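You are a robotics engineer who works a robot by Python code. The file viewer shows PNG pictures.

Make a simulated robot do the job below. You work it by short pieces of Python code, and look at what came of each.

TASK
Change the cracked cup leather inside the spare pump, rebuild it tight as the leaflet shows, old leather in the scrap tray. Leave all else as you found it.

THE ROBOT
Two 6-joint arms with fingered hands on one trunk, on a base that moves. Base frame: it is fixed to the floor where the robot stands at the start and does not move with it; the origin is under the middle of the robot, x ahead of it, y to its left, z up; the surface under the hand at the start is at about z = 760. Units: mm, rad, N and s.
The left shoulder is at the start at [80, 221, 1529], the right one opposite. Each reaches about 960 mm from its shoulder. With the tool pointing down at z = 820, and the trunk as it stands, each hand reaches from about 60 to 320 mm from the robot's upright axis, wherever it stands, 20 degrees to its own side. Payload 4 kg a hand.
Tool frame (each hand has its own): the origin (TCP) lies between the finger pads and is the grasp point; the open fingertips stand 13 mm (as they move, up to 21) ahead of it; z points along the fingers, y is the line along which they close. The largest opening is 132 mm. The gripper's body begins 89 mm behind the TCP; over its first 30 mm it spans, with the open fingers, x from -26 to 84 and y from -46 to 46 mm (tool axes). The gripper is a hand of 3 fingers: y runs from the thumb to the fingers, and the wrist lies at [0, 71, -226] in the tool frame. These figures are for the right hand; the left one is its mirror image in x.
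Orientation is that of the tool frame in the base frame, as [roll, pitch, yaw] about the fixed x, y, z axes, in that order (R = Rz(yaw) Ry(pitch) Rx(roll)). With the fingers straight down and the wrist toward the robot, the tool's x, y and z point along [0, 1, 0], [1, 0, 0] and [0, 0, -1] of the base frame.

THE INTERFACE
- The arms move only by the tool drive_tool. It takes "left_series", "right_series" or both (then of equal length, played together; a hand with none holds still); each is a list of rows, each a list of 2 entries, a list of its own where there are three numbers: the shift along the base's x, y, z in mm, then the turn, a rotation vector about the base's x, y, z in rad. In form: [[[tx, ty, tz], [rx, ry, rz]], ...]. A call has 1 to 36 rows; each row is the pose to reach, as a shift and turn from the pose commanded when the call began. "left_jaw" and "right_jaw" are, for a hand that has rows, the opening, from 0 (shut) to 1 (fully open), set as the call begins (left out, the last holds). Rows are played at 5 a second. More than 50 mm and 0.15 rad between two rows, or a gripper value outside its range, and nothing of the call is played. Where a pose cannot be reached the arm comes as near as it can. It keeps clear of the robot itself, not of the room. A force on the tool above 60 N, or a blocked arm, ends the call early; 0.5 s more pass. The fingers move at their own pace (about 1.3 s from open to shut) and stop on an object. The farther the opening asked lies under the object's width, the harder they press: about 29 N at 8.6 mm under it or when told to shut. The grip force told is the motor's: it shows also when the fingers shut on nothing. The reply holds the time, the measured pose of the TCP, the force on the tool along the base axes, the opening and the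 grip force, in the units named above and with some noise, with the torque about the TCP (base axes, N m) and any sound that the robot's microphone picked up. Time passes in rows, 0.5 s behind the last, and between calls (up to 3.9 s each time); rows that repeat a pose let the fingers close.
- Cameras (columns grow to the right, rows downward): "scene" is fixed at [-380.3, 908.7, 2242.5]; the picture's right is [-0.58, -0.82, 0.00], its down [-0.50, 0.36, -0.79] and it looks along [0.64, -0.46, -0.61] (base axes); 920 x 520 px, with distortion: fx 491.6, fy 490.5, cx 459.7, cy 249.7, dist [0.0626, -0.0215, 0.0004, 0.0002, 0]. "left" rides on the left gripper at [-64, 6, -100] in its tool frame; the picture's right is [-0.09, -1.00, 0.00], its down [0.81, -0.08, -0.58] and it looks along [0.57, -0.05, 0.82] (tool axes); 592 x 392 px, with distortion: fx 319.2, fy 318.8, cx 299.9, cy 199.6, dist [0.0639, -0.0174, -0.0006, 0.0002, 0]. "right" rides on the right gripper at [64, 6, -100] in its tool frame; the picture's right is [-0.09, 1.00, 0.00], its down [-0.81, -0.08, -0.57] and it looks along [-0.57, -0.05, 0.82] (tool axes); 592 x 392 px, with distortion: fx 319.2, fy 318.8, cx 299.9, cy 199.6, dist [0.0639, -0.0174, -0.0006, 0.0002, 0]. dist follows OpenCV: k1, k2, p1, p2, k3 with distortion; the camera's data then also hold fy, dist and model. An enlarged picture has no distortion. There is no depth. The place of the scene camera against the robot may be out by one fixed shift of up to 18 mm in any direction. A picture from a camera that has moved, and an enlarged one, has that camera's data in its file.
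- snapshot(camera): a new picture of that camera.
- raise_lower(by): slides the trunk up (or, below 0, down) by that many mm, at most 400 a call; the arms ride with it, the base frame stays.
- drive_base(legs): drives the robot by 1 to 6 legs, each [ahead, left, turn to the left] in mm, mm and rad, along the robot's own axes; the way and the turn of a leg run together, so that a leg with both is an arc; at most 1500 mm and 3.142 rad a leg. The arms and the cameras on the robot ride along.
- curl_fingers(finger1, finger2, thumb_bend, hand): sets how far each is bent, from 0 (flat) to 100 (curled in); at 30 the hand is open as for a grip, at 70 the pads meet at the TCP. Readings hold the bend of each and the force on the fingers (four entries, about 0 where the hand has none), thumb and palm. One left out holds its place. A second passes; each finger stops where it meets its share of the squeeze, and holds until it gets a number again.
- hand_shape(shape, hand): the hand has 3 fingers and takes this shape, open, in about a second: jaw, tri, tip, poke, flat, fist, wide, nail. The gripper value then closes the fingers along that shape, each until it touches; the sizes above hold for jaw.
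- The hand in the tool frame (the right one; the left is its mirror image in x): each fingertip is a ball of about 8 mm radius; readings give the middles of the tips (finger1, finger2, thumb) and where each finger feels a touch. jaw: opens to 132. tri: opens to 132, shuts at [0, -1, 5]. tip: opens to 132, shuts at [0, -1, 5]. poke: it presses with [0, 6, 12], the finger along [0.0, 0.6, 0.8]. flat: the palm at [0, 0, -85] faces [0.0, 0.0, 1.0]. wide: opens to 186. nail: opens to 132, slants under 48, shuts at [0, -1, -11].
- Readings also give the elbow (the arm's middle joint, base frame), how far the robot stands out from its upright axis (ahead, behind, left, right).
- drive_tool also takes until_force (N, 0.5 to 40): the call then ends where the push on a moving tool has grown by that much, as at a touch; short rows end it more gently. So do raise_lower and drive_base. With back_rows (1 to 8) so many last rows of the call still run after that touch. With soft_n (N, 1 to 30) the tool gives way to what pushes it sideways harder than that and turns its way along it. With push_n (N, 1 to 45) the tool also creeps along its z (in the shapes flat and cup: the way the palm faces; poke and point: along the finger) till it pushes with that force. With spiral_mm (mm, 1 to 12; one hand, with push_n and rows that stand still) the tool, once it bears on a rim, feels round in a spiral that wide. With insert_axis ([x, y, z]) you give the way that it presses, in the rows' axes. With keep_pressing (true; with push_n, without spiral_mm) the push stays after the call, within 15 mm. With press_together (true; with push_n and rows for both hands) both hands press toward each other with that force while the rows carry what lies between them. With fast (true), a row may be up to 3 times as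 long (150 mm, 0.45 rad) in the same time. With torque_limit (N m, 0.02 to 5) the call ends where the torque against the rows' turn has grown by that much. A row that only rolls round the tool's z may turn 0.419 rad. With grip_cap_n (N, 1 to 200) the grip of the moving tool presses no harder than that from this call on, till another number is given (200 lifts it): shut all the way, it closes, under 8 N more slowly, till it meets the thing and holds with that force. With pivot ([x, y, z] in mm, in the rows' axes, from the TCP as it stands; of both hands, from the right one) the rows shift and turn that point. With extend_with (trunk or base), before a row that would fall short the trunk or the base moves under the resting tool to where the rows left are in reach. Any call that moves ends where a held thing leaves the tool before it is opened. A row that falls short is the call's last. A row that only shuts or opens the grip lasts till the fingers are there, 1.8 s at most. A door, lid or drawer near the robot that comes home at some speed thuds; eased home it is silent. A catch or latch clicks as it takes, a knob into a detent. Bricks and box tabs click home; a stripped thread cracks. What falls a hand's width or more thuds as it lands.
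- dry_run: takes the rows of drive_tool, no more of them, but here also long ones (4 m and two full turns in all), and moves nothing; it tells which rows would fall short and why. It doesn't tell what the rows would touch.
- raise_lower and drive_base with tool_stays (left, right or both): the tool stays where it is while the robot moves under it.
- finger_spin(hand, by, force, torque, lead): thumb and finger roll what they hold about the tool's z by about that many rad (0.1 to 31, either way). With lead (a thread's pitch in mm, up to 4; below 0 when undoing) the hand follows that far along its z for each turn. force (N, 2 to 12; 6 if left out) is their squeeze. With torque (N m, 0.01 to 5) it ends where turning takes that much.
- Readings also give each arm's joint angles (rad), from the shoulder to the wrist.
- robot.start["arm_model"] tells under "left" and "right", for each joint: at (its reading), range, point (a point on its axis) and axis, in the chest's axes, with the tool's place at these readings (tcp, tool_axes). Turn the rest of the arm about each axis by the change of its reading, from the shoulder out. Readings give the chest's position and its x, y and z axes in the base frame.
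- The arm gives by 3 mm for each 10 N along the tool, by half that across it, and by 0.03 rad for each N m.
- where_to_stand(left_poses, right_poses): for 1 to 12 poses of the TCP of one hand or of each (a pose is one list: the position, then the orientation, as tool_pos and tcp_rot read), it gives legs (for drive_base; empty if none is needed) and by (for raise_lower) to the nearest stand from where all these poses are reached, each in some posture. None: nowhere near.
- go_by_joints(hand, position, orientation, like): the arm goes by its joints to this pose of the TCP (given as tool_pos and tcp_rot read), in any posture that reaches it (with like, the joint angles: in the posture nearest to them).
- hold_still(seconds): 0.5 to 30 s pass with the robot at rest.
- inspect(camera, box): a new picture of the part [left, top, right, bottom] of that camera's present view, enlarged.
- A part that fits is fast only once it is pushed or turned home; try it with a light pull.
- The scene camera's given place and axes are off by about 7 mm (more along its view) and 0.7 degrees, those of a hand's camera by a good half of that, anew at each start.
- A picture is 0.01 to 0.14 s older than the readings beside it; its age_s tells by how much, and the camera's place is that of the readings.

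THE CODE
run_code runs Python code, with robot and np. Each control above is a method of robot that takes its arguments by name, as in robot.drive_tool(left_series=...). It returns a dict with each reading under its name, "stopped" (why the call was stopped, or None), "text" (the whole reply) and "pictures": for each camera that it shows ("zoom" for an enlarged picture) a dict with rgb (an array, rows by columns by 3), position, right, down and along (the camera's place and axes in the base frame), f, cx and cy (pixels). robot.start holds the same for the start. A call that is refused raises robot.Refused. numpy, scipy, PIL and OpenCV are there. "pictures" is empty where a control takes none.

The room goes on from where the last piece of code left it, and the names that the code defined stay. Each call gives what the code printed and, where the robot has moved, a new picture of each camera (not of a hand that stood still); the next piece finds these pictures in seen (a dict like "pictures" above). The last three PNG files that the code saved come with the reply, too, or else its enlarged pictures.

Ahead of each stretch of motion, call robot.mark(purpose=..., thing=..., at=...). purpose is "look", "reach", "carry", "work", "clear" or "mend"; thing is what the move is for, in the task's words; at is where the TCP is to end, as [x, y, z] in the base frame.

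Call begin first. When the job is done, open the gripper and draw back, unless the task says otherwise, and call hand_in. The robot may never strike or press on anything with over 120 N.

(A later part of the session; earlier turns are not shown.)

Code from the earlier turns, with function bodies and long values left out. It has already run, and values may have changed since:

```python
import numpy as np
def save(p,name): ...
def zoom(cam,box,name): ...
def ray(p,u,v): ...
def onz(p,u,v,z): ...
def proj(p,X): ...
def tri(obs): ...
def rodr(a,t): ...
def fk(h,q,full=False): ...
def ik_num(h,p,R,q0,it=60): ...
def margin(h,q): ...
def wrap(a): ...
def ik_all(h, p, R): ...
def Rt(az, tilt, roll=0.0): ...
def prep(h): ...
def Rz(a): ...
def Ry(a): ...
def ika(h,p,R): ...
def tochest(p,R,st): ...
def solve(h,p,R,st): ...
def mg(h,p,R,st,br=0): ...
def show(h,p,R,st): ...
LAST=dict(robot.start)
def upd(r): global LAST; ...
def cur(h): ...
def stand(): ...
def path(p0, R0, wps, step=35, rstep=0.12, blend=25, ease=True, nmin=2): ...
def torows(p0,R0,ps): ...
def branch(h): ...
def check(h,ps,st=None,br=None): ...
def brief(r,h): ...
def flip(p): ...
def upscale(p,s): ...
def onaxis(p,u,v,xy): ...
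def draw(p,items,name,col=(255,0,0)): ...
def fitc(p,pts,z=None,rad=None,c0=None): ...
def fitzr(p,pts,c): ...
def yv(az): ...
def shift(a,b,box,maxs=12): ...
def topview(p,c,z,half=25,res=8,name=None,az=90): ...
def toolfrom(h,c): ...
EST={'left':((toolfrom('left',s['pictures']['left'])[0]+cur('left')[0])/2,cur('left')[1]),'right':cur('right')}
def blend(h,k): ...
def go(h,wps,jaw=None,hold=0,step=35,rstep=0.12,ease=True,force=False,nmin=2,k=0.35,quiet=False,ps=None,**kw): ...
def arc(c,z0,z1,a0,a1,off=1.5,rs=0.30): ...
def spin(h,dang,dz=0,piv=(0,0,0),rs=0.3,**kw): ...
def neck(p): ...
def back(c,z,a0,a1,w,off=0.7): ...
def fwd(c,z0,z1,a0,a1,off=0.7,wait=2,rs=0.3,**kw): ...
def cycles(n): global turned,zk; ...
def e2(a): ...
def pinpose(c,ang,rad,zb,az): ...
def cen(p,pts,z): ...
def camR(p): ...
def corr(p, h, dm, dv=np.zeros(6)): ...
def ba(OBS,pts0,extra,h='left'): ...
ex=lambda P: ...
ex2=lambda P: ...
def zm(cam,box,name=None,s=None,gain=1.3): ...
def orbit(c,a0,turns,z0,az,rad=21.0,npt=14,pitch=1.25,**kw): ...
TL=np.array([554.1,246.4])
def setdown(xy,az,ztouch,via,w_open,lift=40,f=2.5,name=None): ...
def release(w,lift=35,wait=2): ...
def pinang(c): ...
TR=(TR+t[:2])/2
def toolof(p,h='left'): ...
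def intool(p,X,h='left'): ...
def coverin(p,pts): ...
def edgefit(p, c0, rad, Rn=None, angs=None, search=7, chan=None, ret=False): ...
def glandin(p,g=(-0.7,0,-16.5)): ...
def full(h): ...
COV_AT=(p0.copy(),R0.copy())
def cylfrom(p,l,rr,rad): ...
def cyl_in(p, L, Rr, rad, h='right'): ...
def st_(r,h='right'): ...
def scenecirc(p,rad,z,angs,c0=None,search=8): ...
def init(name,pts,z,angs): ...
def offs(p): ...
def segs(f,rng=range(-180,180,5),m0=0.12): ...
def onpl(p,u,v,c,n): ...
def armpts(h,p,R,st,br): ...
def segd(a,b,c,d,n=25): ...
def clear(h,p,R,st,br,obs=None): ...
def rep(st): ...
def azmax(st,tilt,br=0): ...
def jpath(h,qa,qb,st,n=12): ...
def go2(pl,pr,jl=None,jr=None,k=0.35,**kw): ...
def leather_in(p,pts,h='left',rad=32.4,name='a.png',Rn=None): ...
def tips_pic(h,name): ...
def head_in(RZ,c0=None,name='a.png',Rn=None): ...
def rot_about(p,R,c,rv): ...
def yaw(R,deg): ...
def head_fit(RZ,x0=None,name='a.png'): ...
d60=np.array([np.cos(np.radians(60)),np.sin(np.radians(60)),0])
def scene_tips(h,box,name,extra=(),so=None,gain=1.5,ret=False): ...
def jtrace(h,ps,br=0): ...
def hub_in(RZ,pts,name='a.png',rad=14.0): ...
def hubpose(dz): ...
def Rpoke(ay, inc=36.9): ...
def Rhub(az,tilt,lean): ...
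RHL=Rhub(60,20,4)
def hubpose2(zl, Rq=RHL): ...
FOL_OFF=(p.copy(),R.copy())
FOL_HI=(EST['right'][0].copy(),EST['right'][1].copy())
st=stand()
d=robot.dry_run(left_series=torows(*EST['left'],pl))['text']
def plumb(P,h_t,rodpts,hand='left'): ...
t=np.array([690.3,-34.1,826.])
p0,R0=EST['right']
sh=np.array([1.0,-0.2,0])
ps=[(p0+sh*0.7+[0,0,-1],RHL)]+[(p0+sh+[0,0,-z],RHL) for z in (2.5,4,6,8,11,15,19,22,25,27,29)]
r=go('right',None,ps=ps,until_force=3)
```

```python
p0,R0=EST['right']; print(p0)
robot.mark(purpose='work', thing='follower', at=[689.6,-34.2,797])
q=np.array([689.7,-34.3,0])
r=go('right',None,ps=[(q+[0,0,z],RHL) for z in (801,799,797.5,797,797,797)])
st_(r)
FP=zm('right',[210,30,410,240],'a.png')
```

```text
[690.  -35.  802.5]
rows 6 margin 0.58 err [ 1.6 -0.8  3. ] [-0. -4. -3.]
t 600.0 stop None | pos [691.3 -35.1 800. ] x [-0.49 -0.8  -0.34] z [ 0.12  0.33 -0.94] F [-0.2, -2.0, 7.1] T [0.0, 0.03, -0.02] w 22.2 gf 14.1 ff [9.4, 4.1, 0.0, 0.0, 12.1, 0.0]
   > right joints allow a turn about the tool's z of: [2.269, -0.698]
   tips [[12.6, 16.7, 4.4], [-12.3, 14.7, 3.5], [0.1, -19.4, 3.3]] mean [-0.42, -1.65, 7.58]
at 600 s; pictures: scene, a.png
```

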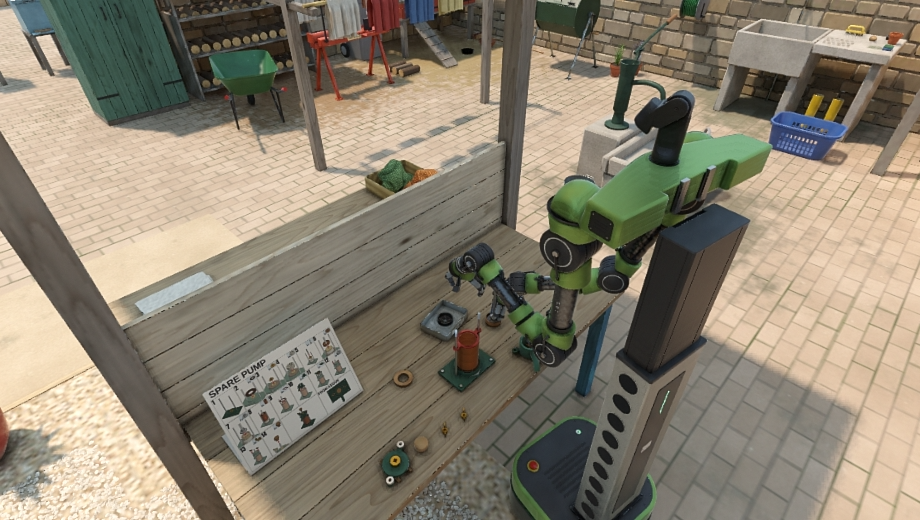

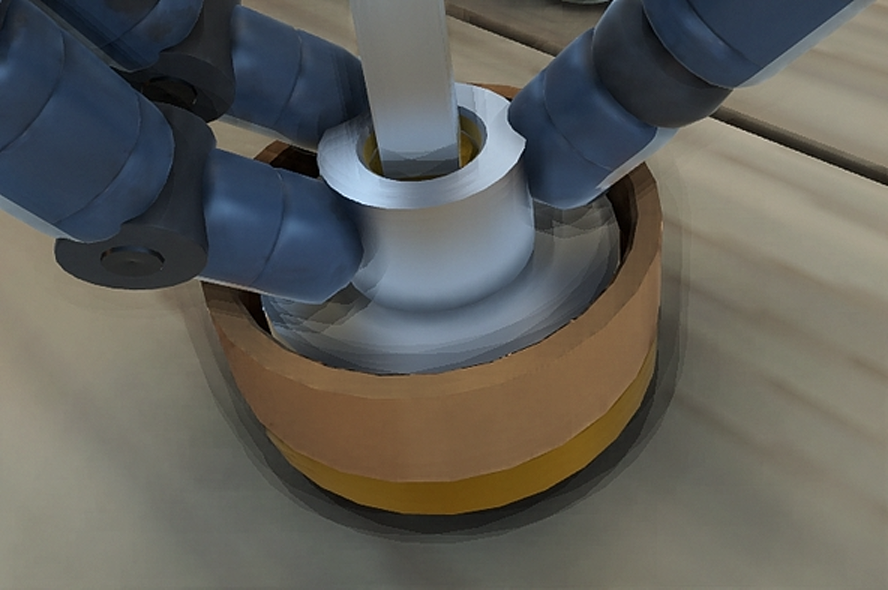

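```python
r=go('right',None,ps=[(q+[0.2,0,z],RHL) for z in (799,801,802,802,802,802)],k=0)
st_(r)
FQ=zm('right',[210,30,410,240],'a.png')
b=zm('left',[190,30,320,240],'b.png')
print(shift(FP,FQ,[330,80,520,230]), shift(FP,FQ,[280,400,620,520]))
```

```text
rows 6 margin 0.60 err [-0.1  0.6 -1.1] [-1. -1.  8.]
t 601.3 stop None | pos [689.8 -33.7 800.9] x [-0.48 -0.81 -0.34] z [ 0.11  0.33 -0.94] F [1.3, -0.8, 0.6] T [0.0, -0.01, -0.04] w 22.1 gf 14.3 ff [8.2, 3.5, 0.0, 0.0, 12.3, 0.0]
   > right joints allow a turn about the tool's z of: [5.061, -0.698]
   tips [[12.6, 16.7, 4.4], [-12.3, 14.7, 3.5], [0.1, -19.4, 3.3]] mean [1.47, -0.74, 0.12]
(array([1.5 , 3.94]), 0.987) (array([1.68, 1.58]), 0.993)
at 601 s; pictures: scene, a.png, b.png
```

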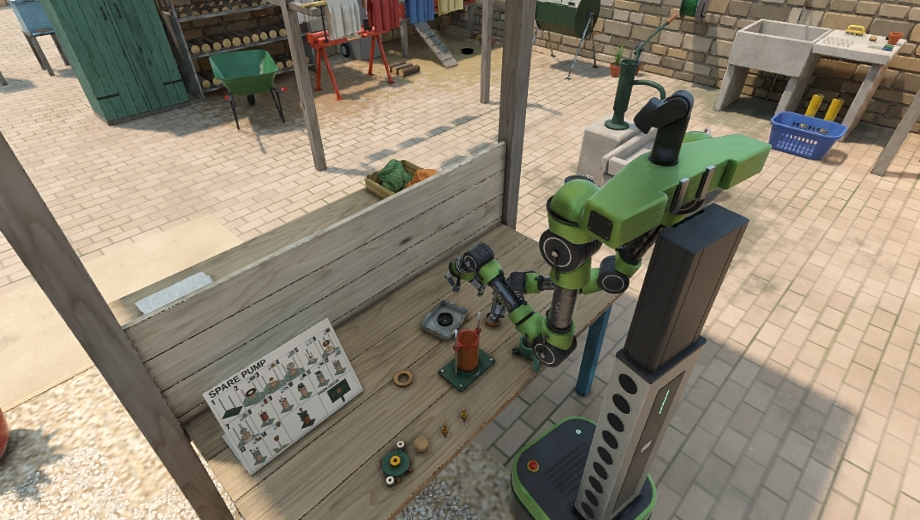

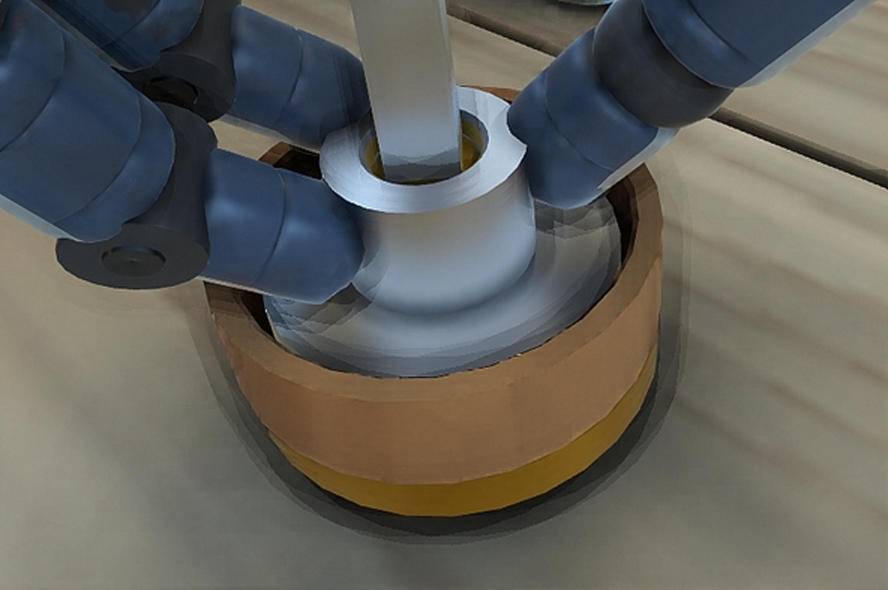

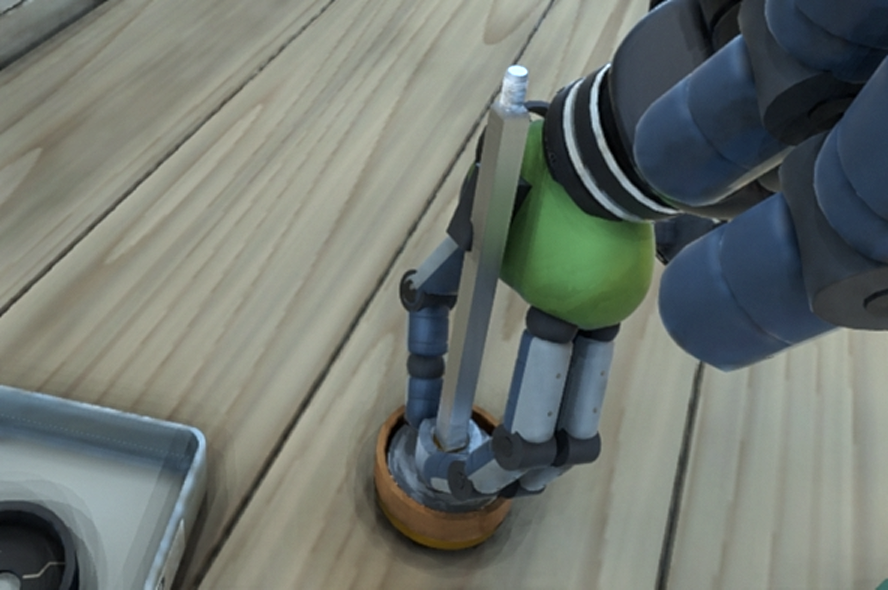

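```python
p0,R0=EST['right']
r=go('right',None,ps=[(p0+[0.3,-0.1,z],RHL) for z in (1.2,2,2,2,2)],k=0)
st_(r)
FQ2=zm('right',[210,30,410,240],'a.png')
print(shift(FQ,FQ2,[330,80,520,230]), shift(FQ,FQ2,[280,400,620,520]), shift(FQ,FQ2,[680,250,880,580]))
```

```text
rows 5 margin 0.62 err [-0.7  1.2 -3.2] [-1. -1.  8.]
t 602.4 stop None | pos [689.5 -33.2 800.8] x [-0.48 -0.81 -0.34] z [ 0.11  0.33 -0.94] F [0.1, -0.6, -2.7] T [-0.02, -0.01, 0.0] w 22.1 gf 14.2 ff [7.9, 3.4, 0.0, 0.0, 11.7, 0.1]
   > right joints allow a turn about the tool's z of: [5.061, -0.698]
   tips [[12.6, 16.7, 4.4], [-12.3, 14.7, 3.5], [0.1, -19.4, 3.3]] mean [1.48, -0.28, -2.72]
(array([0.49, 1.75]), 0.996) (array([0.62, 1.06]), 0.997) (array([ 0.15, -0.81]), 0.997)
at 602 s; pictures: scene, a.png
```

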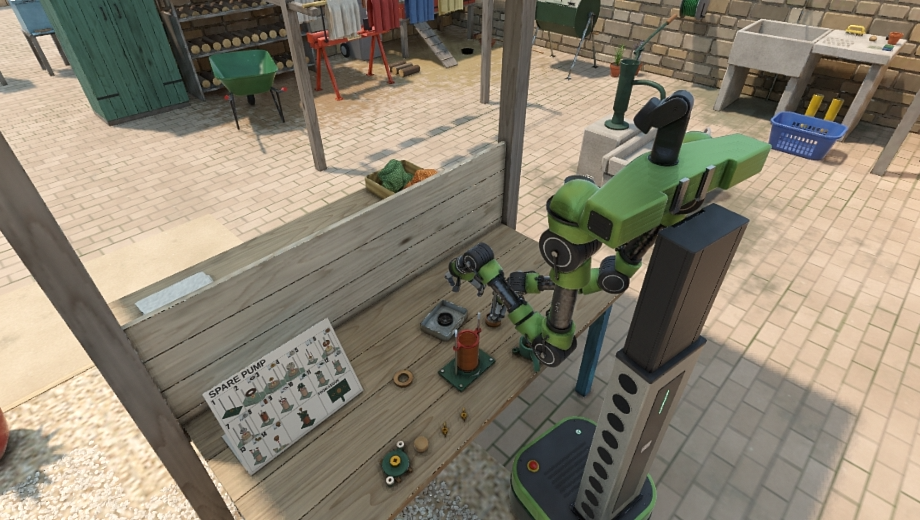

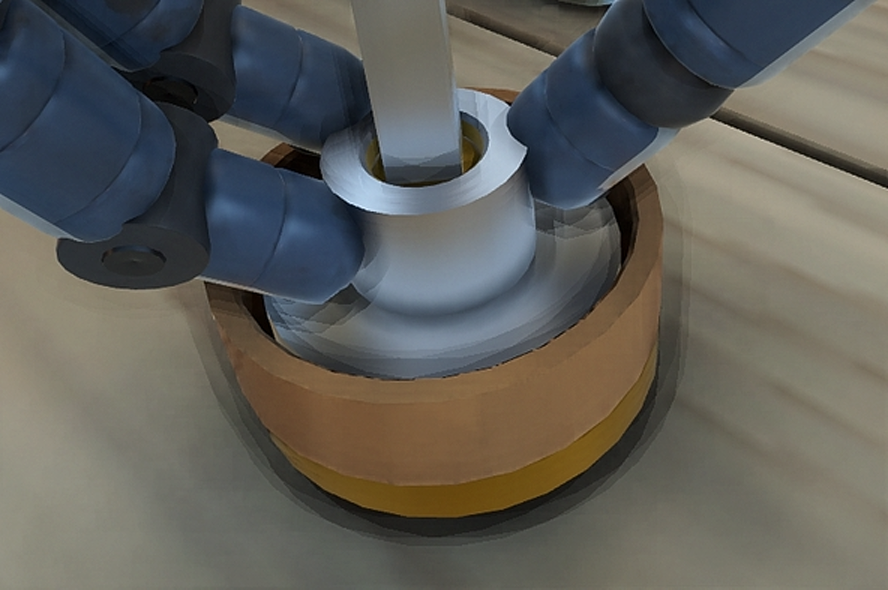

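```python
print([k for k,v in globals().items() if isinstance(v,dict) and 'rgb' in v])
for n in ['FG0','FG1']:
    if n in globals(): save(globals()[n],n+'.png')
a=zm('right',[200,60,430,270],'a.png')
```

```text
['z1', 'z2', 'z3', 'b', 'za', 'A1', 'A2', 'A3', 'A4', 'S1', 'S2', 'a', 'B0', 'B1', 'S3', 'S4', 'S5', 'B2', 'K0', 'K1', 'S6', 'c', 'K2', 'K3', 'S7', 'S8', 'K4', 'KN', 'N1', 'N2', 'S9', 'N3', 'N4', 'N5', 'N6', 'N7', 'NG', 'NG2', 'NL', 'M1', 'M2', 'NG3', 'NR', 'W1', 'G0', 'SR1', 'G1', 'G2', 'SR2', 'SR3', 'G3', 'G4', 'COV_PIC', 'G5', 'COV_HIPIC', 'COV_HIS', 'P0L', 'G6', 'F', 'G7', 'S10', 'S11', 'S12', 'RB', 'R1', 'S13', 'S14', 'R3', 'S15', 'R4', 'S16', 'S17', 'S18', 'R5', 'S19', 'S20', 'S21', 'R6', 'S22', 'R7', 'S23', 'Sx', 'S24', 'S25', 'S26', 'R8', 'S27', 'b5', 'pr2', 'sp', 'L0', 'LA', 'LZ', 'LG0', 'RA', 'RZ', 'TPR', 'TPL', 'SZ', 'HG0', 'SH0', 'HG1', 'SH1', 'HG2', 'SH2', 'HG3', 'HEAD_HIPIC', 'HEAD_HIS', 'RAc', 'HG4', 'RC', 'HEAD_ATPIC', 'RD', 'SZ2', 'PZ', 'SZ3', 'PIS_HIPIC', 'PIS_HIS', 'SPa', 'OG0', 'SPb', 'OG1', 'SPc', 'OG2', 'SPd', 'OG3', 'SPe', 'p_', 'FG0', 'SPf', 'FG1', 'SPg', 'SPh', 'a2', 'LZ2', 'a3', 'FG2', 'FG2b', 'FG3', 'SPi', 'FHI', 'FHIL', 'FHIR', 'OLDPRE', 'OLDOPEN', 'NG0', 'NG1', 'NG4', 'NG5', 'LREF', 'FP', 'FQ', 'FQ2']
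at 602 s; pictures: FG0.png, FG1.png, a.png
```

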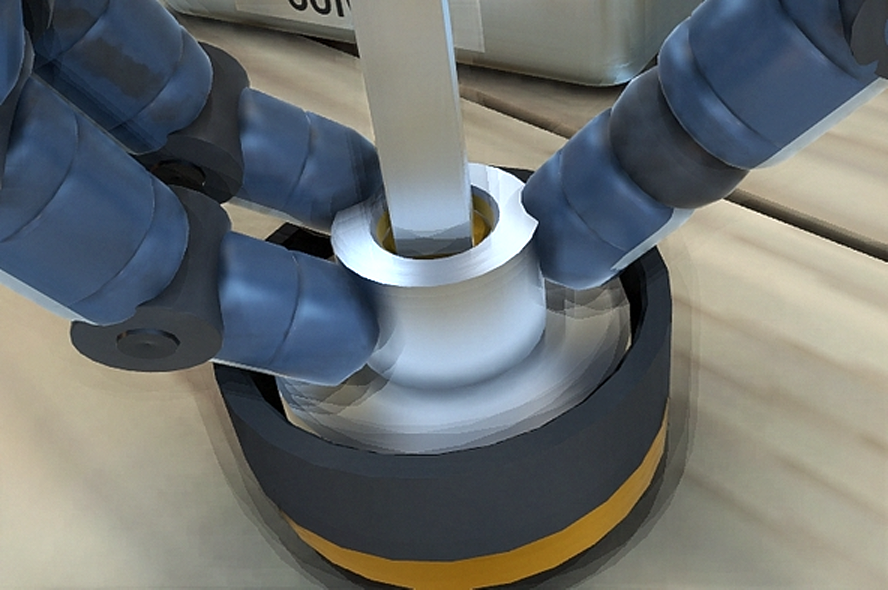

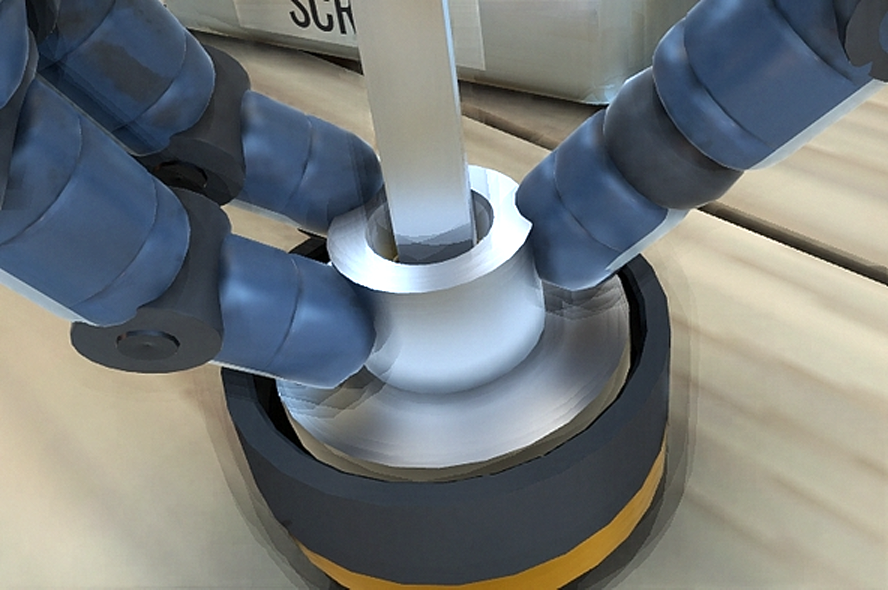

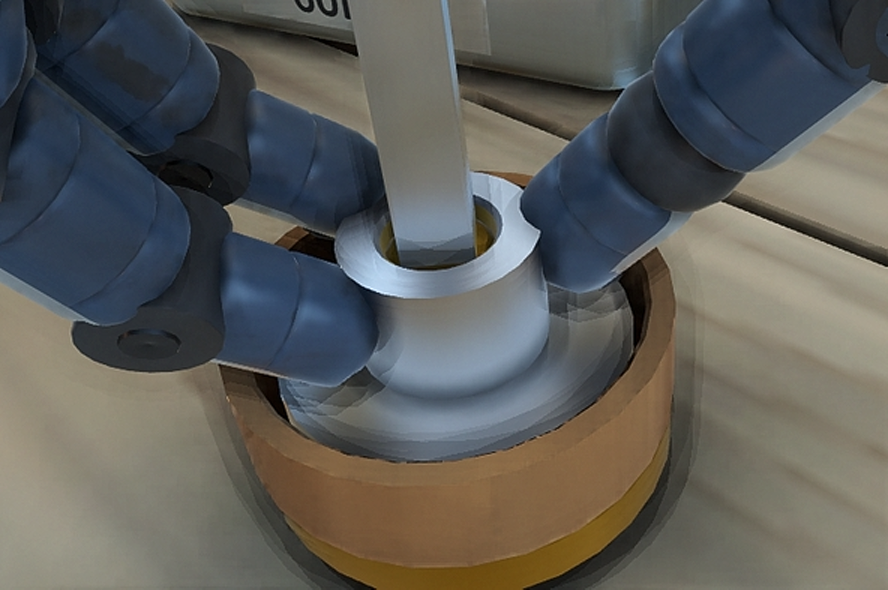

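```python
for n in ['PIS_AT','PIS_HI','PIS_OFF','HEAD_AT','HEAD_HI','HEAD_LO','HEAD_OFF']:
    v=globals()[n]; p,R=v
    print(n,np.round(p,1),'z',np.round(R[:,2],3),'x',np.round(R[:,0],3),[round(float(mg('right',p,R,(st[0],st[1],st[2],c),0)),2) for c in (1340,1366,1400,1440,1470,1506)])
print(LAST['right_joint angles'], LAST['left_joint angles'])
for c in (1366,1506):
  s2=(st[0],st[1],st[2],c)
  for P in ([630,-150,940],[620,-170,1000],[620,-170,1090]):
    print(c,P)
    for tilt in (20,40,60,75,88):
        print('  tilt',tilt,[round(float(mg('right',np.array(P,float),Rt(60,tilt,ro),s2,0)),1) for ro in (-180,-150,-120,-90,-60,-30,0,30,60,90,120,150)])
```

```text
PIS_AT [692.  -34.4 958.1] z [ 0.5   0.86 -0.04] x [0.02 0.03 1.  ] [0.43, 0.43, 0.43, 0.44, 0.44, 0.45]
PIS_HI [ 569.1  186.4 1131.6] z [-0.19  0.98 -0.03] x [-0.01  0.03  1.  ] [0.18, 0.18, 0.17, 0.17, 0.17, 0.17]
PIS_OFF [ 568.3  185.5 1016.7] z [-0.19  0.98 -0.03] x [-0.01  0.03  1.  ] [0.17, 0.17, 0.17, 0.18, 0.19, -0.06]
HEAD_AT [486.4 -52.4 785.4] z [ 0.45  0.81 -0.38] x [0.09 0.39 0.92] [0.58, 0.61, 0.64, 0.67, 0.7, 0.58]
HEAD_HI [ 566.2  186.1 1031.9] z [-0.13  0.92 -0.37] x [-0.19  0.34  0.92] [0.08, 0.1, 0.13, 0.17, 0.2, 0.24]
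HEAD_LO [566.  186.1 966.8] z [-0.13  0.92 -0.37] x [-0.19  0.34  0.92] [0.13, 0.16, 0.19, 0.24, 0.28, 0.33]
HEAD_OFF [567.6 185.7 936.8] z [-0.14  0.94 -0.31] x [-0.18  0.28  0.94] [0.18, 0.2, 0.24, 0.29, 0.29, -0.13]
[-0.634, 0.215, 0.0, 1.084, -0.625, -0.838, -1.536] [0.18, -0.108, 0.0, 2.271, 0.01, -1.398, -2.632]
1366 [630, -150, 940]
  tilt 20 [0.3, 0.1, -0.2, -0.4, -0.6, -0.5, -0.3, 0.0, 0.4, 0.4, 0.0, 0.3]
  tilt 40 [0.3, 0.3, 0.1, -0.2, -0.3, -0.3, -0.1, 0.2, 0.5, 0.4, 0.3, 0.3]
  tilt 60 [0.3, 0.3, 0.3, 0.2, -0.0, -0.0, 0.0, 0.3, 0.5, 0.6, 0.5, -0.1]
  tilt 75 [0.5, 0.4, 0.4, 0.4, 0.2, 0.1, 0.1, 0.2, 0.5, 0.8, 0.7, 0.6]
  tilt 88 [0.1, 0.5, 0.5, 0.5, 0.4, 0.2, 0.1, 0.2, 0.4, 0.5, 0.4, 0.3]
1366 [620, -170, 1000]
  tilt 20 [0.2, -0.0, -0.3, -0.6, -0.8, -0.7, -0.4, -0.1, 0.2, 0.2, -0.0, 0.2]
  tilt 40 [0.1, 0.1, -0.1, -0.4, -0.5, -0.4, -0.2, 0.1, 0.3, 0.3, 0.2, 0.1]
  tilt 60 [0.2, 0.1, 0.2, -0.0, -0.2, -0.2, -0.1, 0.2, 0.5, 0.4, 0.3, -0.0]
  tilt 75 [0.3, 0.2, 0.2, 0.3, 0.0, -0.0, 0.0, 0.2, 0.5, 0.6, 0.5, 0.4]
  tilt 88 [0.1, 0.3, 0.3, 0.3, 0.2, 0.1, 0.1, 0.2, 0.4, 0.6, 0.5, 0.5]
1366 [620, -170, 1090]
  tilt 20 [0.0, -0.2, -0.5, -0.8, -1.0, -0.8, -0.5, -0.2, 0.1, 0.1, -0.1, 0.0]
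  tilt 40 [-0.0, -0.0, -0.4, -0.7, -0.7, -0.6, -0.3, 0.0, 0.2, 0.1, -0.0, -0.0]
  tilt 60 [-0.0, -0.0, -0.0, -0.3, -0.4, -0.3, -0.1, 0.2, 0.3, 0.2, 0.1, 0.0]
  tilt 75 [0.1, 0.0, 0.0, -0.0, -0.2, -0.1, 0.0, 0.2, 0.4, 0.3, 0.2, -0.1]
  tilt 88 [0.2, 0.1, 0.1, 0.2, 0.1, -0.0, 0.1, 0.3, 0.5, 0.5, 0.4, 0.3]
1506 [630, -150, 940]
  tilt 20 [0.7, 0.5, 0.2, -0.1, -0.2, -0.2, 0.0, 0.3, 0.6, 0.7, 0.2, 0.4]
  tilt 40 [0.6, 0.6, 0.5, 0.2, 0.1, 0.0, 0.1, 0.3, 0.6, 0.8, 0.8, 0.1]
  tilt 60 [0.8, 0.7, 0.7, 0.6, 0.3, 0.2, 0.2, 0.3, 0.5, 0.8, 0.8, 0.8]
  tilt 75 [0.7, 0.8, 0.8, 0.8, 0.5, 0.3, 0.2, 0.2, 0.3, 0.6, 0.5, 0.4]
  tilt 88 [0.2, 0.2, 0.8, 0.9, 0.6, 0.3, 0.2, 0.1, 0.1, 0.3, 0.3, 0.1]
1506 [620, -170, 1000]
  tilt 20 [0.5, 0.4, 0.0, -0.2, -0.4, -0.3, -0.2, 0.1, 0.5, 0.5, 0.2, 0.3]
  tilt 40 [0.4, 0.4, 0.4, 0.1, -0.1, -0.1, -0.0, 0.2, 0.5, 0.6, 0.5, 0.1]
  tilt 60 [0.6, 0.5, 0.5, 0.4, 0.2, 0.1, 0.1, 0.2, 0.4, 0.8, 0.7, 0.6]
  tilt 75 [-0.1, 0.6, 0.6, 0.6, 0.3, 0.2, 0.1, 0.1, 0.3, 0.6, 0.6, 0.6]
  tilt 88 [0.6, 0.6, 0.7, 0.7, 0.4, 0.2, 0.1, 0.1, 0.2, 0.4, 0.4, 0.3]
1506 [620, -170, 1090]
  tilt 20 [0.3, 0.1, -0.2, -0.5, -0.6, -0.6, -0.3, -0.0, 0.3, 0.3, 0.0, 0.2]
  tilt 40 [0.2, 0.2, 0.1, -0.2, -0.4, -0.3, -0.1, 0.1, 0.4, 0.4, 0.3, 0.2]
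  tilt 60 [0.3, 0.3, 0.3, 0.1, -0.1, -0.1, -0.0, 0.2, 0.5, 0.5, 0.5, -0.0]
  tilt 75 [0.4, 0.3, 0.3, 0.4, 0.1, 0.0, 0.0, 0.2, 0.4, 0.7, 0.6, 0.5]
  tilt 88 [0.0, 0.5, 0.4, 0.5, 0.3, 0.1, 0.1, 0.1, 0.3, 0.5, 0.4, 0.5]
at 602 s; pictures: none, as the robot has not moved
```

```python
s1=(st[0],st[1],st[2],1506.); s2=(st[0],st[1],st[2],1440.)
for P in ([520,400,1030],[480,400,1030],[560,420,1030],[600,400,1030]):
    print(P,[(az,tl,round(float(mg('left',np.array(P,float),Rt(az,tl,0),s2,0)),2)) for az in (-60,-75,-90) for tl in (20,35)])
p0,R0=EST['right']
def rr(t,ro): return Rt(60,t,ro)
wr=[(p0+[0,0,-1.5],RHL),(p0+[0,0,16],RHL),(p0-45*d60+[0,0,75],rr(30,-178)),(np.array([640,-125,950.]),rr(55,-160)),(np.array([628,-150,990.]),rr(72,-105)),(np.array([630,-147,1012.]),rr(82,-50)),(np.array([647,-111,1024.]),rr(88,0))]
pr=path(p0+[0,0,16],RHL,wr[2:],step=32,rstep=0.135)
print(len(pr),np.round(check('right',pr),2))
print(robot.dry_run(right_series=torows(*EST['right'],pr))['text'])
for p,R in pr[::2]: print(np.round(p),'cam',np.round(p+R@np.array([64,6,-100])),'wrist',np.round(p+R@np.array([0,71,-226])))
```

```text
[520, 400, 1030] [(-60, 20, 0.06), (-60, 35, 0.01), (-75, 20, 0.23), (-75, 35, 0.16), (-90, 20, 0.1), (-90, 35, 0.04)]
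[480, 400, 1030] [(-60, 20, 0.12), (-60, 35, 0.06), (-75, 20, 0.16), (-75, 35, 0.11), (-90, 20, 0.03), (-90, 35, -0.03)]
[560, 420, 1030] [(-60, 20, 0.03), (-60, 35, -0.01), (-75, 20, 0.23), (-75, 35, 0.16), (-90, 20, 0.16), (-90, 35, 0.11)]
[600, 400, 1030] [(-60, 20, -0.04), (-60, 35, -0.08), (-75, 20, 0.16), (-75, 35, 0.1), (-90, 20, 0.22), (-90, 35, 0.17)]
29 [0.81 0.99 0.98 0.89 0.81 0.74 0.68 0.67 0.65 0.64 0.63 0.62 0.62 0.61 0.62 0.64 0.63 0.56 0.49 0.44 0.39 0.35 0.31 0.28 0.26 0.25 0.24 0.24 0.25]
every row is in reach
right fingertips at the last pose, as now bent (base frame): [[664.0, -115.0, 1034.0], [662.0, -115.0, 1010.0], [632.0, -98.0, 1022.0]]
[685. -43. 832.] cam [ 635. -125.  901.] wrist [ 592.  -86. 1046.]
[667. -75. 881.] cam [ 606. -162.  935.] wrist [ 549. -138. 1077.]
[ 653. -101.  916.] cam [ 582. -190.  947.] wrist [ 524. -193. 1092.]
[ 640. -125.  950.] cam [ 558. -211.  960.] wrist [ 497. -241. 1100.]
[ 637. -132.  961.] cam [ 547. -209.  970.] wrist [ 504. -258. 1111.]
[ 634. -138.  972.] cam [ 537. -207.  983.] wrist [ 510. -277. 1119.]
[ 630. -145.  982.] cam [ 529. -205.  998.] wrist [ 514. -295. 1124.]
[ 628. -150.  992.] cam [ 524. -203. 1015.] wrist [ 520. -312. 1125.]
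[ 629. -149.  997.] cam [ 528. -201. 1033.] wrist [ 536. -327. 1123.]
[ 629. -148. 1003.] cam [ 533. -201. 1050.] wrist [ 549. -341. 1116.]
[ 630. -147. 1009.] cam [ 541. -203. 1065.] wrist [ 559. -353. 1104.]
[ 633. -141. 1014.] cam [ 554. -203. 1078.] wrist [ 571. -357. 1088.]
[ 638. -130. 1018.] cam [ 572. -201. 1086.] wrist [ 585. -355. 1069.]
[ 643. -119. 1021.] cam [ 590. -200. 1091.] wrist [ 593. -349. 1048.]
[ 647. -111. 1024.] cam [ 603. -199. 1091.] wrist [ 596. -342. 1032.]
at 602 s; pictures: scene
```

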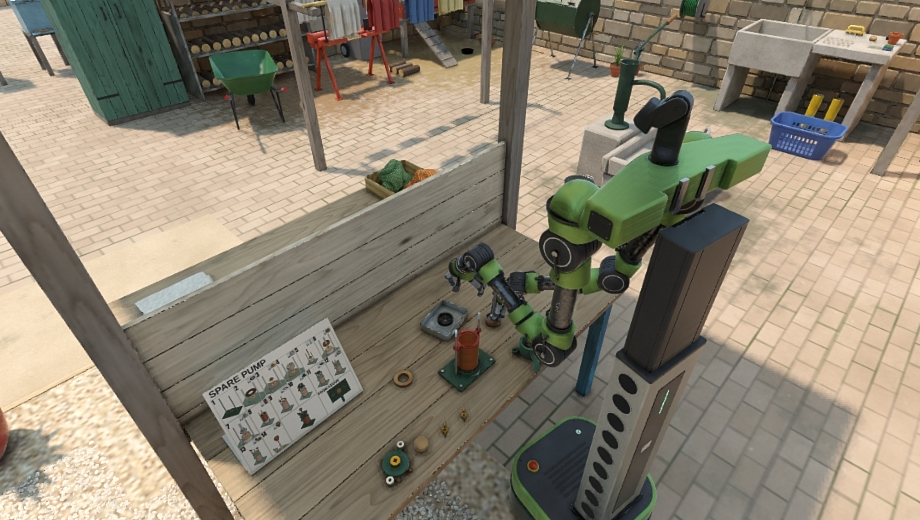

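```python
def segd(a,b,c,d,n=15):
    A=np.linspace(a,b,n); B=np.linspace(c,d,n); return np.min(np.linalg.norm(A[:,None]-B[None],axis=2))
Cv=np.array([565,189.7,0])
res_=[]
for x in (440,480,520,560,600):
  for y in (380,420,460):
    for z in (900,950,1000):
      for az in (-40,-55,-70,-85):
        for tl in (20,35,50):
            P=np.array([x,y,z],float); R=Rt(az,tl,0)
            m=float(mg('left',P,R,s2,0))
            if m<0.25: continue
            ap=armpts('left',P,R,s2,0)
            dm=min(segd(ap[i],ap[i+1],Cv+[0,0,780],Cv+[0,0,1200]) for i in range(len(ap)-1))
            cam=P+R@np.array([-64,6,-100]); al=R@np.array([0.57,-0.05,0.82]); rt=R@np.array([-0.09,-1,0]); dn=R@np.array([0.81,-0.08,-0.58])
            uv=[]
            for X in (Cv+[0,0,915],np.r_[TL[:2],1006]):
                v=X-cam; uv+= [299.9+319*(v@rt)/(v@al),199.6+319*(v@dn)/(v@al)]
            if all(215<u<395 for u in uv[0::2]) and all(20<v<370 for v in uv[1::2]):
                res_.append((round(dm),round(m,2),x,y,z,az,tl,np.round(uv)))
res_.sort(key=lambda t:-t[0])
for t in res_[:25]: print(t)
```

```text
(310, 0.38, 440, 460, 900, -55, 50, array([245., 221., 254., 306.]))
(309, 0.35, 440, 420, 900, -55, 50, array([261., 222., 274., 316.]))
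(308, 0.33, 440, 380, 900, -55, 50, array([281., 224., 300., 328.]))
(302, 0.28, 440, 460, 950, -55, 35, array([243., 243., 251., 322.]))
(300, 0.26, 440, 420, 950, -55, 35, array([260., 238., 274., 325.]))
(298, 0.3, 480, 420, 900, -55, 50, array([230., 220., 238., 321.]))
(295, 0.28, 480, 380, 900, -55, 50, array([248., 221., 261., 335.]))
(293, 0.31, 480, 460, 900, -70, 50, array([276., 223., 277., 311.]))
(290, 0.31, 480, 420, 900, -70, 50, array([288., 224., 292., 323.]))
(287, 0.31, 480, 380, 900, -70, 50, array([302., 225., 310., 338.]))
(285, 0.29, 480, 460, 950, -70, 35, array([275., 243., 277., 324.]))
(281, 0.29, 480, 420, 950, -70, 35, array([287., 237., 293., 327.]))
(280, 0.39, 520, 460, 900, -70, 50, array([244., 221., 239., 312.]))
(280, 0.31, 520, 460, 950, -70, 50, array([248., 180., 244., 262.]))
(276, 0.3, 480, 380, 950, -70, 35, array([301., 230., 313., 330.]))
(276, 0.38, 520, 420, 900, -70, 50, array([253., 222., 249., 325.]))
(276, 0.28, 520, 420, 950, -70, 50, array([257., 176., 254., 268.]))
(273, 0.27, 480, 460, 1000, -70, 20, array([273., 266., 276., 334.]))
(271, 0.36, 520, 380, 900, -70, 50, array([264., 223., 263., 342.]))
(271, 0.25, 520, 460, 900, -85, 50, array([304., 226., 296., 315.]))
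(271, 0.36, 520, 460, 950, -70, 35, array([243., 239., 236., 322.]))
(267, 0.27, 480, 420, 1000, -70, 20, array([285., 254., 293., 325.]))
(265, 0.31, 520, 420, 950, -70, 35, array([252., 232., 248., 325.]))
(258, 0.28, 480, 380, 1000, -70, 20, array([300., 240., 315., 314.]))
(258, 0.27, 520, 380, 950, -70, 35, array([264., 224., 263., 328.]))
at 602 s; pictures: none, as the robot has not moved
```

```python
WL2=np.array([480,430,996.]); RW2=Rt(-62,40,0)
pl=path(*EST['left'],[(np.array([655,270,1060.]),Rt(-64,24,0)),(np.array([570,400,1025.]),Rt(-66,33,0)),(WL2,RW2)],step=22)
print(len(pl),np.round(check('left',pl),2),[round(float(clear('left',p,R,st,0))) for p,R in pl])
for p,R in pl[::2]: print(np.round(p),'fing',np.round(p+R@np.array([-12,65,-10])),'cam',np.round(p+R@np.array([-64,6,-100])))
```

```text
19 [ 0.32  0.25  0.17  0.1   0.04 -0.03 -0.09 -0.13 -0.08 -0.02  0.03  0.08  0.13  0.18  0.21  0.24  0.27  0.3   0.32] [177, 181, 177, 173, 172, 175, 177, 176, 178, 183, 191, 201, 214, 228, 234, 242, 252, 264, 270]
[ 650.  146. 1074.] fing [ 587.  125. 1079.] cam [ 596.  224. 1146.]
[ 652.  190. 1069.] fing [ 588.  170. 1074.] cam [ 599.  271. 1138.]
[ 654.  233. 1064.] fing [ 589.  216. 1069.] cam [ 603.  317. 1131.]
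[ 651.  275. 1059.] fing [ 586.  261. 1063.] cam [ 603.  362. 1123.]
[ 628.  311. 1049.] fing [ 563.  297. 1052.] cam [ 579.  401. 1109.]
[ 605.  347. 1039.] fing [ 539.  334. 1042.] cam [ 555.  440. 1095.]
[ 581.  383. 1030.] fing [ 516.  370. 1032.] cam [ 532.  478. 1081.]
[ 550.  407. 1018.] fing [ 484.  394. 1020.] cam [ 498.  504. 1064.]
[ 510.  420. 1006.] fing [ 445.  405. 1006.] cam [ 454.  517. 1046.]
[480. 430. 996.] fing [415. 413. 996.] cam [ 422.  527. 1031.]
at 602 s; pictures: none, as the robot has not moved
```

```python
for P in ([650,200,1060],[650,270,1050],[620,330,1030],[570,400,1010],[700,270,1000],[660,350,980]):
    print(P)
    for tl in (10,20,35):
        print('   ',tl,[(az,round(float(mg('left',np.array(P,float),Rt(az,tl,0),s1,0)),2)) for az in (-110,-95,-80,-65,-50,-35,-20)])
```

```text
[650, 200, 1060]
    10 [(-110, 0.37), (-95, 0.16), (-80, -0.09), (-65, 0.08), (-50, 0.35), (-35, 0.4), (-20, 0.38)]
    20 [(-110, 0.31), (-95, 0.13), (-80, -0.09), (-65, 0.06), (-50, 0.35), (-35, 0.35), (-20, 0.35)]
    35 [(-110, 0.25), (-95, 0.09), (-80, -0.09), (-65, 0.02), (-50, 0.3), (-35, 0.33), (-20, 0.3)]
[650, 270, 1050]
    10 [(-110, 0.33), (-95, 0.3), (-80, 0.07), (-65, -0.09), (-50, 0.19), (-35, 0.47), (-20, 0.48)]
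    20 [(-110, 0.27), (-95, 0.27), (-80, 0.06), (-65, -0.1), (-50, 0.18), (-35, 0.43), (-20, 0.42)]
    35 [(-110, 0.2), (-95, 0.22), (-80, 0.04), (-65, -0.12), (-50, 0.12), (-35, 0.43), (-20, 0.38)]
[620, 330, 1030]
    10 [(-110, 0.3), (-95, 0.43), (-80, 0.24), (-65, -0.02), (-50, 0.02), (-35, 0.31), (-20, 0.51)]
    20 [(-110, 0.22), (-95, 0.36), (-80, 0.22), (-65, -0.01), (-50, -0.01), (-35, 0.29), (-20, 0.47)]
    35 [(-110, 0.15), (-95, 0.29), (-80, 0.19), (-65, 0.0), (-50, -0.06), (-35, 0.22), (-20, 0.45)]
[570, 400, 1010]
    10 [(-110, 0.23), (-95, 0.38), (-80, 0.44), (-65, 0.2), (-50, -0.07), (-35, 0.09), (-20, 0.4)]
    20 [(-110, 0.16), (-95, 0.3), (-80, 0.41), (-65, 0.2), (-50, -0.04), (-35, 0.05), (-20, 0.37)]
    35 [(-110, 0.08), (-95, 0.22), (-80, 0.36), (-65, 0.19), (-50, -0.01), (-35, -0.03), (-20, 0.28)]
[700, 270, 1000]
    10 [(-110, 0.51), (-95, 0.34), (-80, 0.08), (-65, -0.06), (-50, 0.25), (-35, 0.55), (-20, 0.62)]
    20 [(-110, 0.44), (-95, 0.33), (-80, 0.09), (-65, -0.1), (-50, 0.22), (-35, 0.55), (-20, 0.66)]
    35 [(-110, 0.36), (-95, 0.32), (-80, 0.12), (-65, -0.12), (-50, 0.13), (-35, 0.49), (-20, 0.62)]
[660, 350, 980]
    10 [(-110, 0.45), (-95, 0.54), (-80, 0.29), (-65, 0.01), (-50, 0.02), (-35, 0.35), (-20, 0.66)]
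    20 [(-110, 0.37), (-95, 0.52), (-80, 0.3), (-65, 0.04), (-50, -0.03), (-35, 0.31), (-20, 0.66)]
    35 [(-110, 0.3), (-95, 0.44), (-80, 0.3), (-65, 0.09), (-50, -0.12), (-35, 0.2), (-20, 0.61)]
at 602 s; pictures: none, as the robot has not moved
```

```python
SC=np.array([-380.3,908.7,2242.5])
print(COV_AT)
out=[]
for x in (400,460,520,580):
  for y in (480,560,640):
    for z in (880,950,1020):
      for az in (-10,10,30):
        P=np.array([x,y,z],float); R=Rt(az,15,0)
        m=float(mg('left',P,R,s2,0))
        if m<0.25: continue
        ap=list(armpts('left',P,R,s2,0))+[P]
        dv=min(segd(ap[i],ap[i+1],X,SC,40) for i in range(len(ap)-1) for X in (Cv+[0,0,900],np.r_[TL[:2],960],np.r_[TR[:2],1006],np.r_[TL[:2],1006]))
        dm=min(segd(ap[i],ap[i+1],Cv+[0,0,780],Cv+[0,0,1200]) for i in range(len(ap)-1))
        out.append((round(dv),round(dm),round(m,2),x,y,z,az))
out.sort(key=lambda t:-t[0])
for t in out[:14]: print(t)
```

```text
(array([390.9, 591.9, 777.9]), array([[ 0.99, -0.14,  0.  ],
       [-0.14, -0.99, -0.  ],
       [ 0.  ,  0.  , -1.  ]]))
(108, 290, 0.39, 400, 640, 880, 10)
(101, 282, 0.44, 400, 560, 880, 10)
(94, 279, 0.6, 400, 640, 880, 30)
(88, 290, 0.37, 400, 640, 950, 10)
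(84, 268, 0.66, 400, 560, 880, 30)
(82, 270, 0.52, 400, 480, 880, 10)
(81, 269, 0.53, 460, 640, 880, 10)
(75, 279, 0.6, 400, 640, 950, 30)
(74, 256, 0.6, 460, 560, 880, 10)
(72, 282, 0.41, 400, 560, 950, 10)
(70, 290, 0.35, 400, 640, 1020, 10)
(68, 257, 0.72, 460, 640, 880, 30)
(67, 269, 0.49, 460, 640, 950, 10)
(64, 244, 0.26, 520, 560, 880, -10)
at 602 s; pictures: none, as the robot has not moved
```

```python
WL2=np.array([400,590,946.]); RW2=Rt(8,12,0)
pl=path(*EST['left'],[(np.array([660,230,1068.]),Rt(-35,19,0)),(np.array([590,410,1030.]),Rt(-12,16,0)),(WL2,RW2)],step=24)
print(len(pl),np.round(check('left',pl),2),[round(float(clear('left',p,R,st,0))) for p,R in pl])
for p,R in pl[::3]: print(np.round(p),'fing',np.round(p+R@np.array([-12,65,-10])),'cam',np.round(p+R@np.array([-64,6,-100])))
p0,R0=EST['right']; print(p0)
robot.mark(purpose='clear', thing='follower', at=list(p0+[0,0,16]))
r=go('right',None,ps=[(p0+[0,0,-1.8],RHL)]*3+[(p0+[0,0,z],RHL) for z in (2,8,15)],jaw=31/132)
a=zm('right',[200,30,430,240],'a.png')
b=zm('left',[190,30,320,240],'b.png')
```

```text
25 [0.31 0.32 0.34 0.36 0.38 0.39 0.4  0.42 0.44 0.46 0.48 0.51 0.54 0.53 0.52 0.5  0.48 0.46 0.44 0.43 0.41 0.4  0.39 0.38 0.38] [177, 182, 180, 176, 172, 167, 165, 166, 170, 177, 186, 197, 209, 217, 228, 240, 252, 257, 262, 268, 273, 279, 285, 291, 294]
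[ 651.  147. 1074.] fing [ 589.  122. 1080.] cam [ 593.  221. 1147.]
[ 659.  217. 1069.] fing [ 607.  175. 1075.] cam [ 582.  270. 1142.]
[ 639.  283. 1057.] fing [ 596.  233. 1063.] cam [ 556.  321. 1132.]
[ 614.  348. 1043.] fing [ 578.  292. 1049.] cam [ 527.  373. 1120.]
[ 588.  412. 1029.] fing [ 561.  351. 1035.] cam [ 500.  424. 1108.]
[ 539.  458. 1007.] fing [ 517.  396. 1014.] cam [ 451.  463. 1088.]
[490. 505. 986.] fing [474. 440. 993.] cam [ 404.  501. 1067.]
[441. 551. 964.] fing [431. 486. 971.] cam [ 357.  540. 1047.]
[400. 590. 946.] fing [395. 524. 953.] cam [ 318.  572. 1031.]
[690.2 -34.4 804. ]
rows 6 margin 0.62 err [-0.4 -0.3 -1.7] [-1. -1.  8.]
t 604.0 stop None | pos [689.8 -34.7 817.3] x [-0.48 -0.81 -0.34] z [ 0.11  0.33 -0.94] F [0.1, -0.4, 0.3] T [0.0, -0.03, 0.0] w 31.2 gf 0.1 ff [0.0, 0.1, 0.1, 0.0, 0.1, 0.0]
   > right joints allow a turn about the tool's z of: [5.061, -0.698]
at 604 s; pictures: scene, right, a.png, b.png
```

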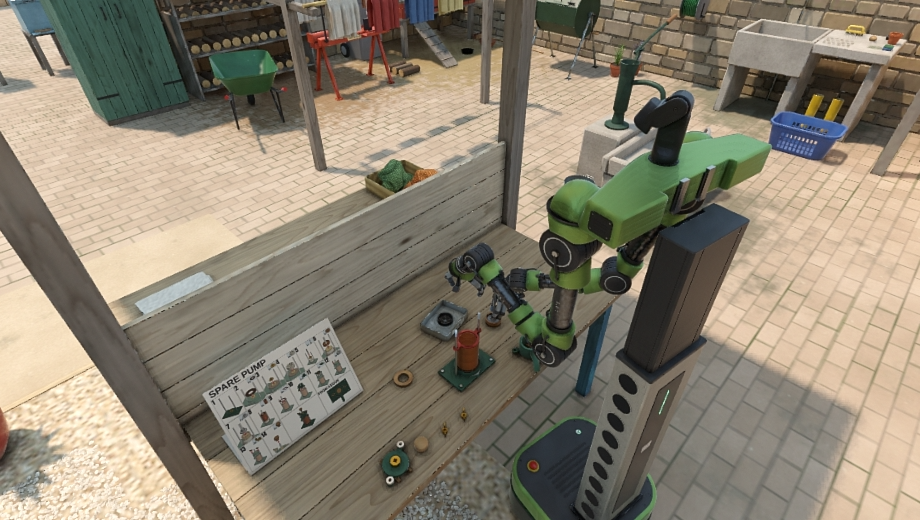

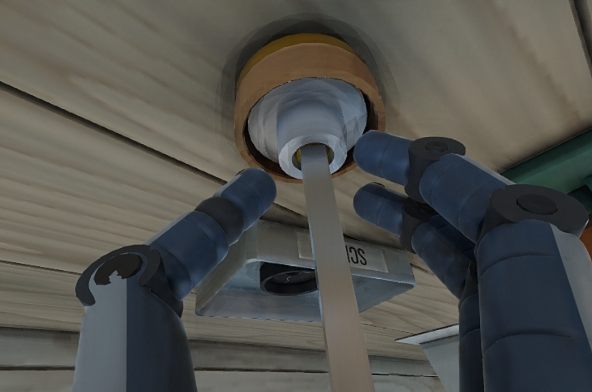

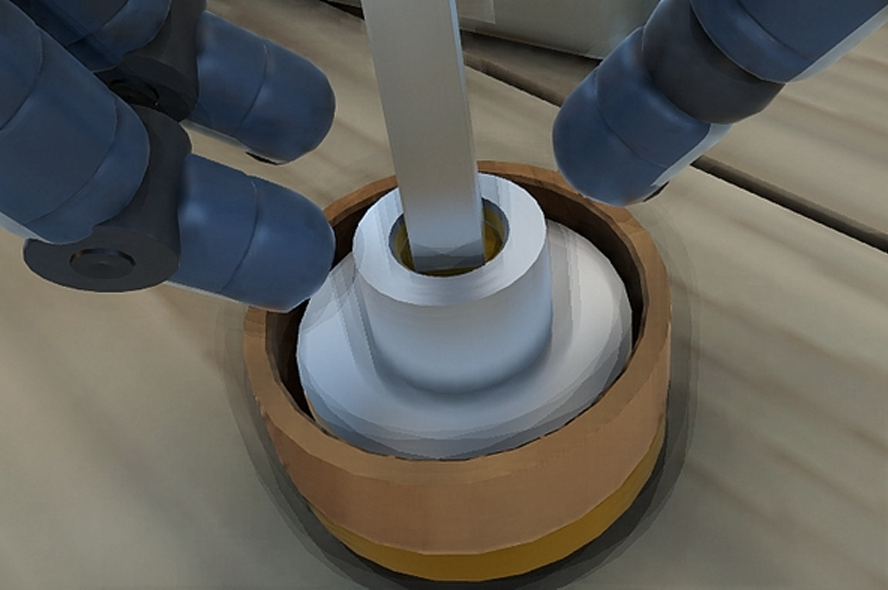

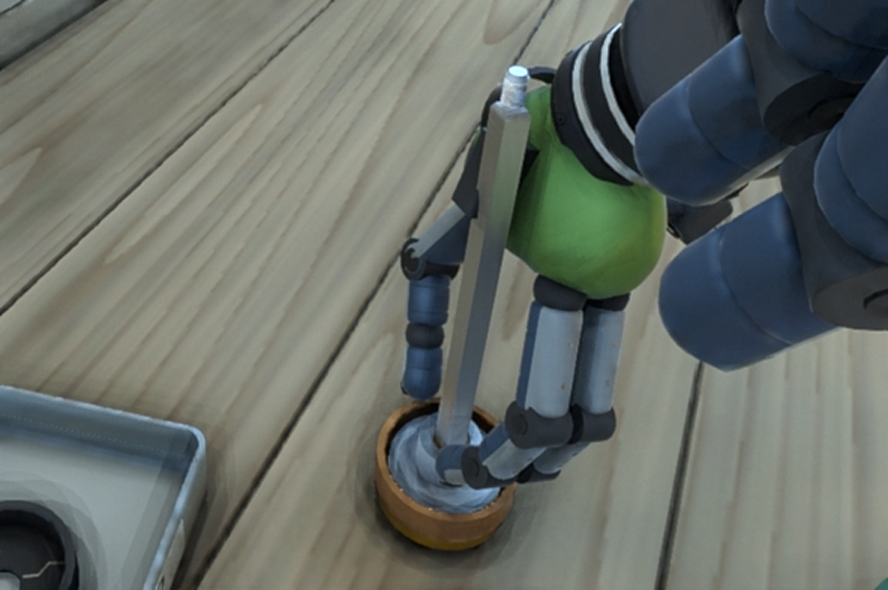

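```python
print('tip L',onz(b,518,72,992)); 
print('hub',fitc(a,[(354,240),(375,288),(440,305),(510,290),(545,235),(520,187),(385,195)],rad=14.0,c0=[690,-34,801]))
p0,R0=EST['right']
wr=[(p0-45*d60+[0,0,60],rr(30,-178)),(np.array([640,-125,950.]),rr(55,-160)),(np.array([628,-150,990.]),rr(72,-105)),(np.array([630,-147,1012.]),rr(82,-50)),(np.array([647,-111,1024.]),rr(88,0))]
pr=path(p0,R0,wr,step=32,rstep=0.135)
d=robot.dry_run(left_series=torows(*EST['left'],list(pl)+[pl[-1]]*(len(pr)-len(pl))),right_series=torows(*EST['right'],pr))['text']; print(len(pr),d)
if 'every row' in d:
    robot.mark(purpose='reach', thing='piston rod', at=[692,-34,958])
    r=go2(pl,pr,jl=100/132,jr=56/132)
    r=upd(robot.raise_lower(by=-66)); 
    for h in ('left','right'):
        EST[h]=(EST[h][0]+[0,0,-66],EST[h][1]); print(h,EST[h][0],cur(h)[0])
    st=stand(); print(st)
    a=zm('right',[0,0,592,392],'a.png')
```

```text
tip L [687.04 -34.65 992.  ]
Traceback (most recent call last):
  File "code240", line 3, in <module>
    print('hub',fitc(a,[(354,240),(375,288),(440,305),(510,290),(545,235),(520,187),(385,195)],rad=14.0,c0=[690,-34,801]))
                ~~~~^^^^^^^^^^^^^^^^^^^^^^^^^^^^^^^^^^^^^^^^^^^^^^^^^^^^^^^^^^^^^^^^^^^^^^^^^^^^^^^^^^^^^^^^^^^^^^^^^^^^^
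  File "code19", line 21, in fitc
    s=least_squares(res,[m[0],m[1],20 if z is not None else z0]); return s.x,np.abs(s.fun).max().round(2)
ValueError: setting an array element with a sequence. The requested array has an inhomogeneous shape after 1 dimensions. The detected shape was (3,) + inhomogeneous part.
at 604 s; pictures: none, as the robot has not moved
```

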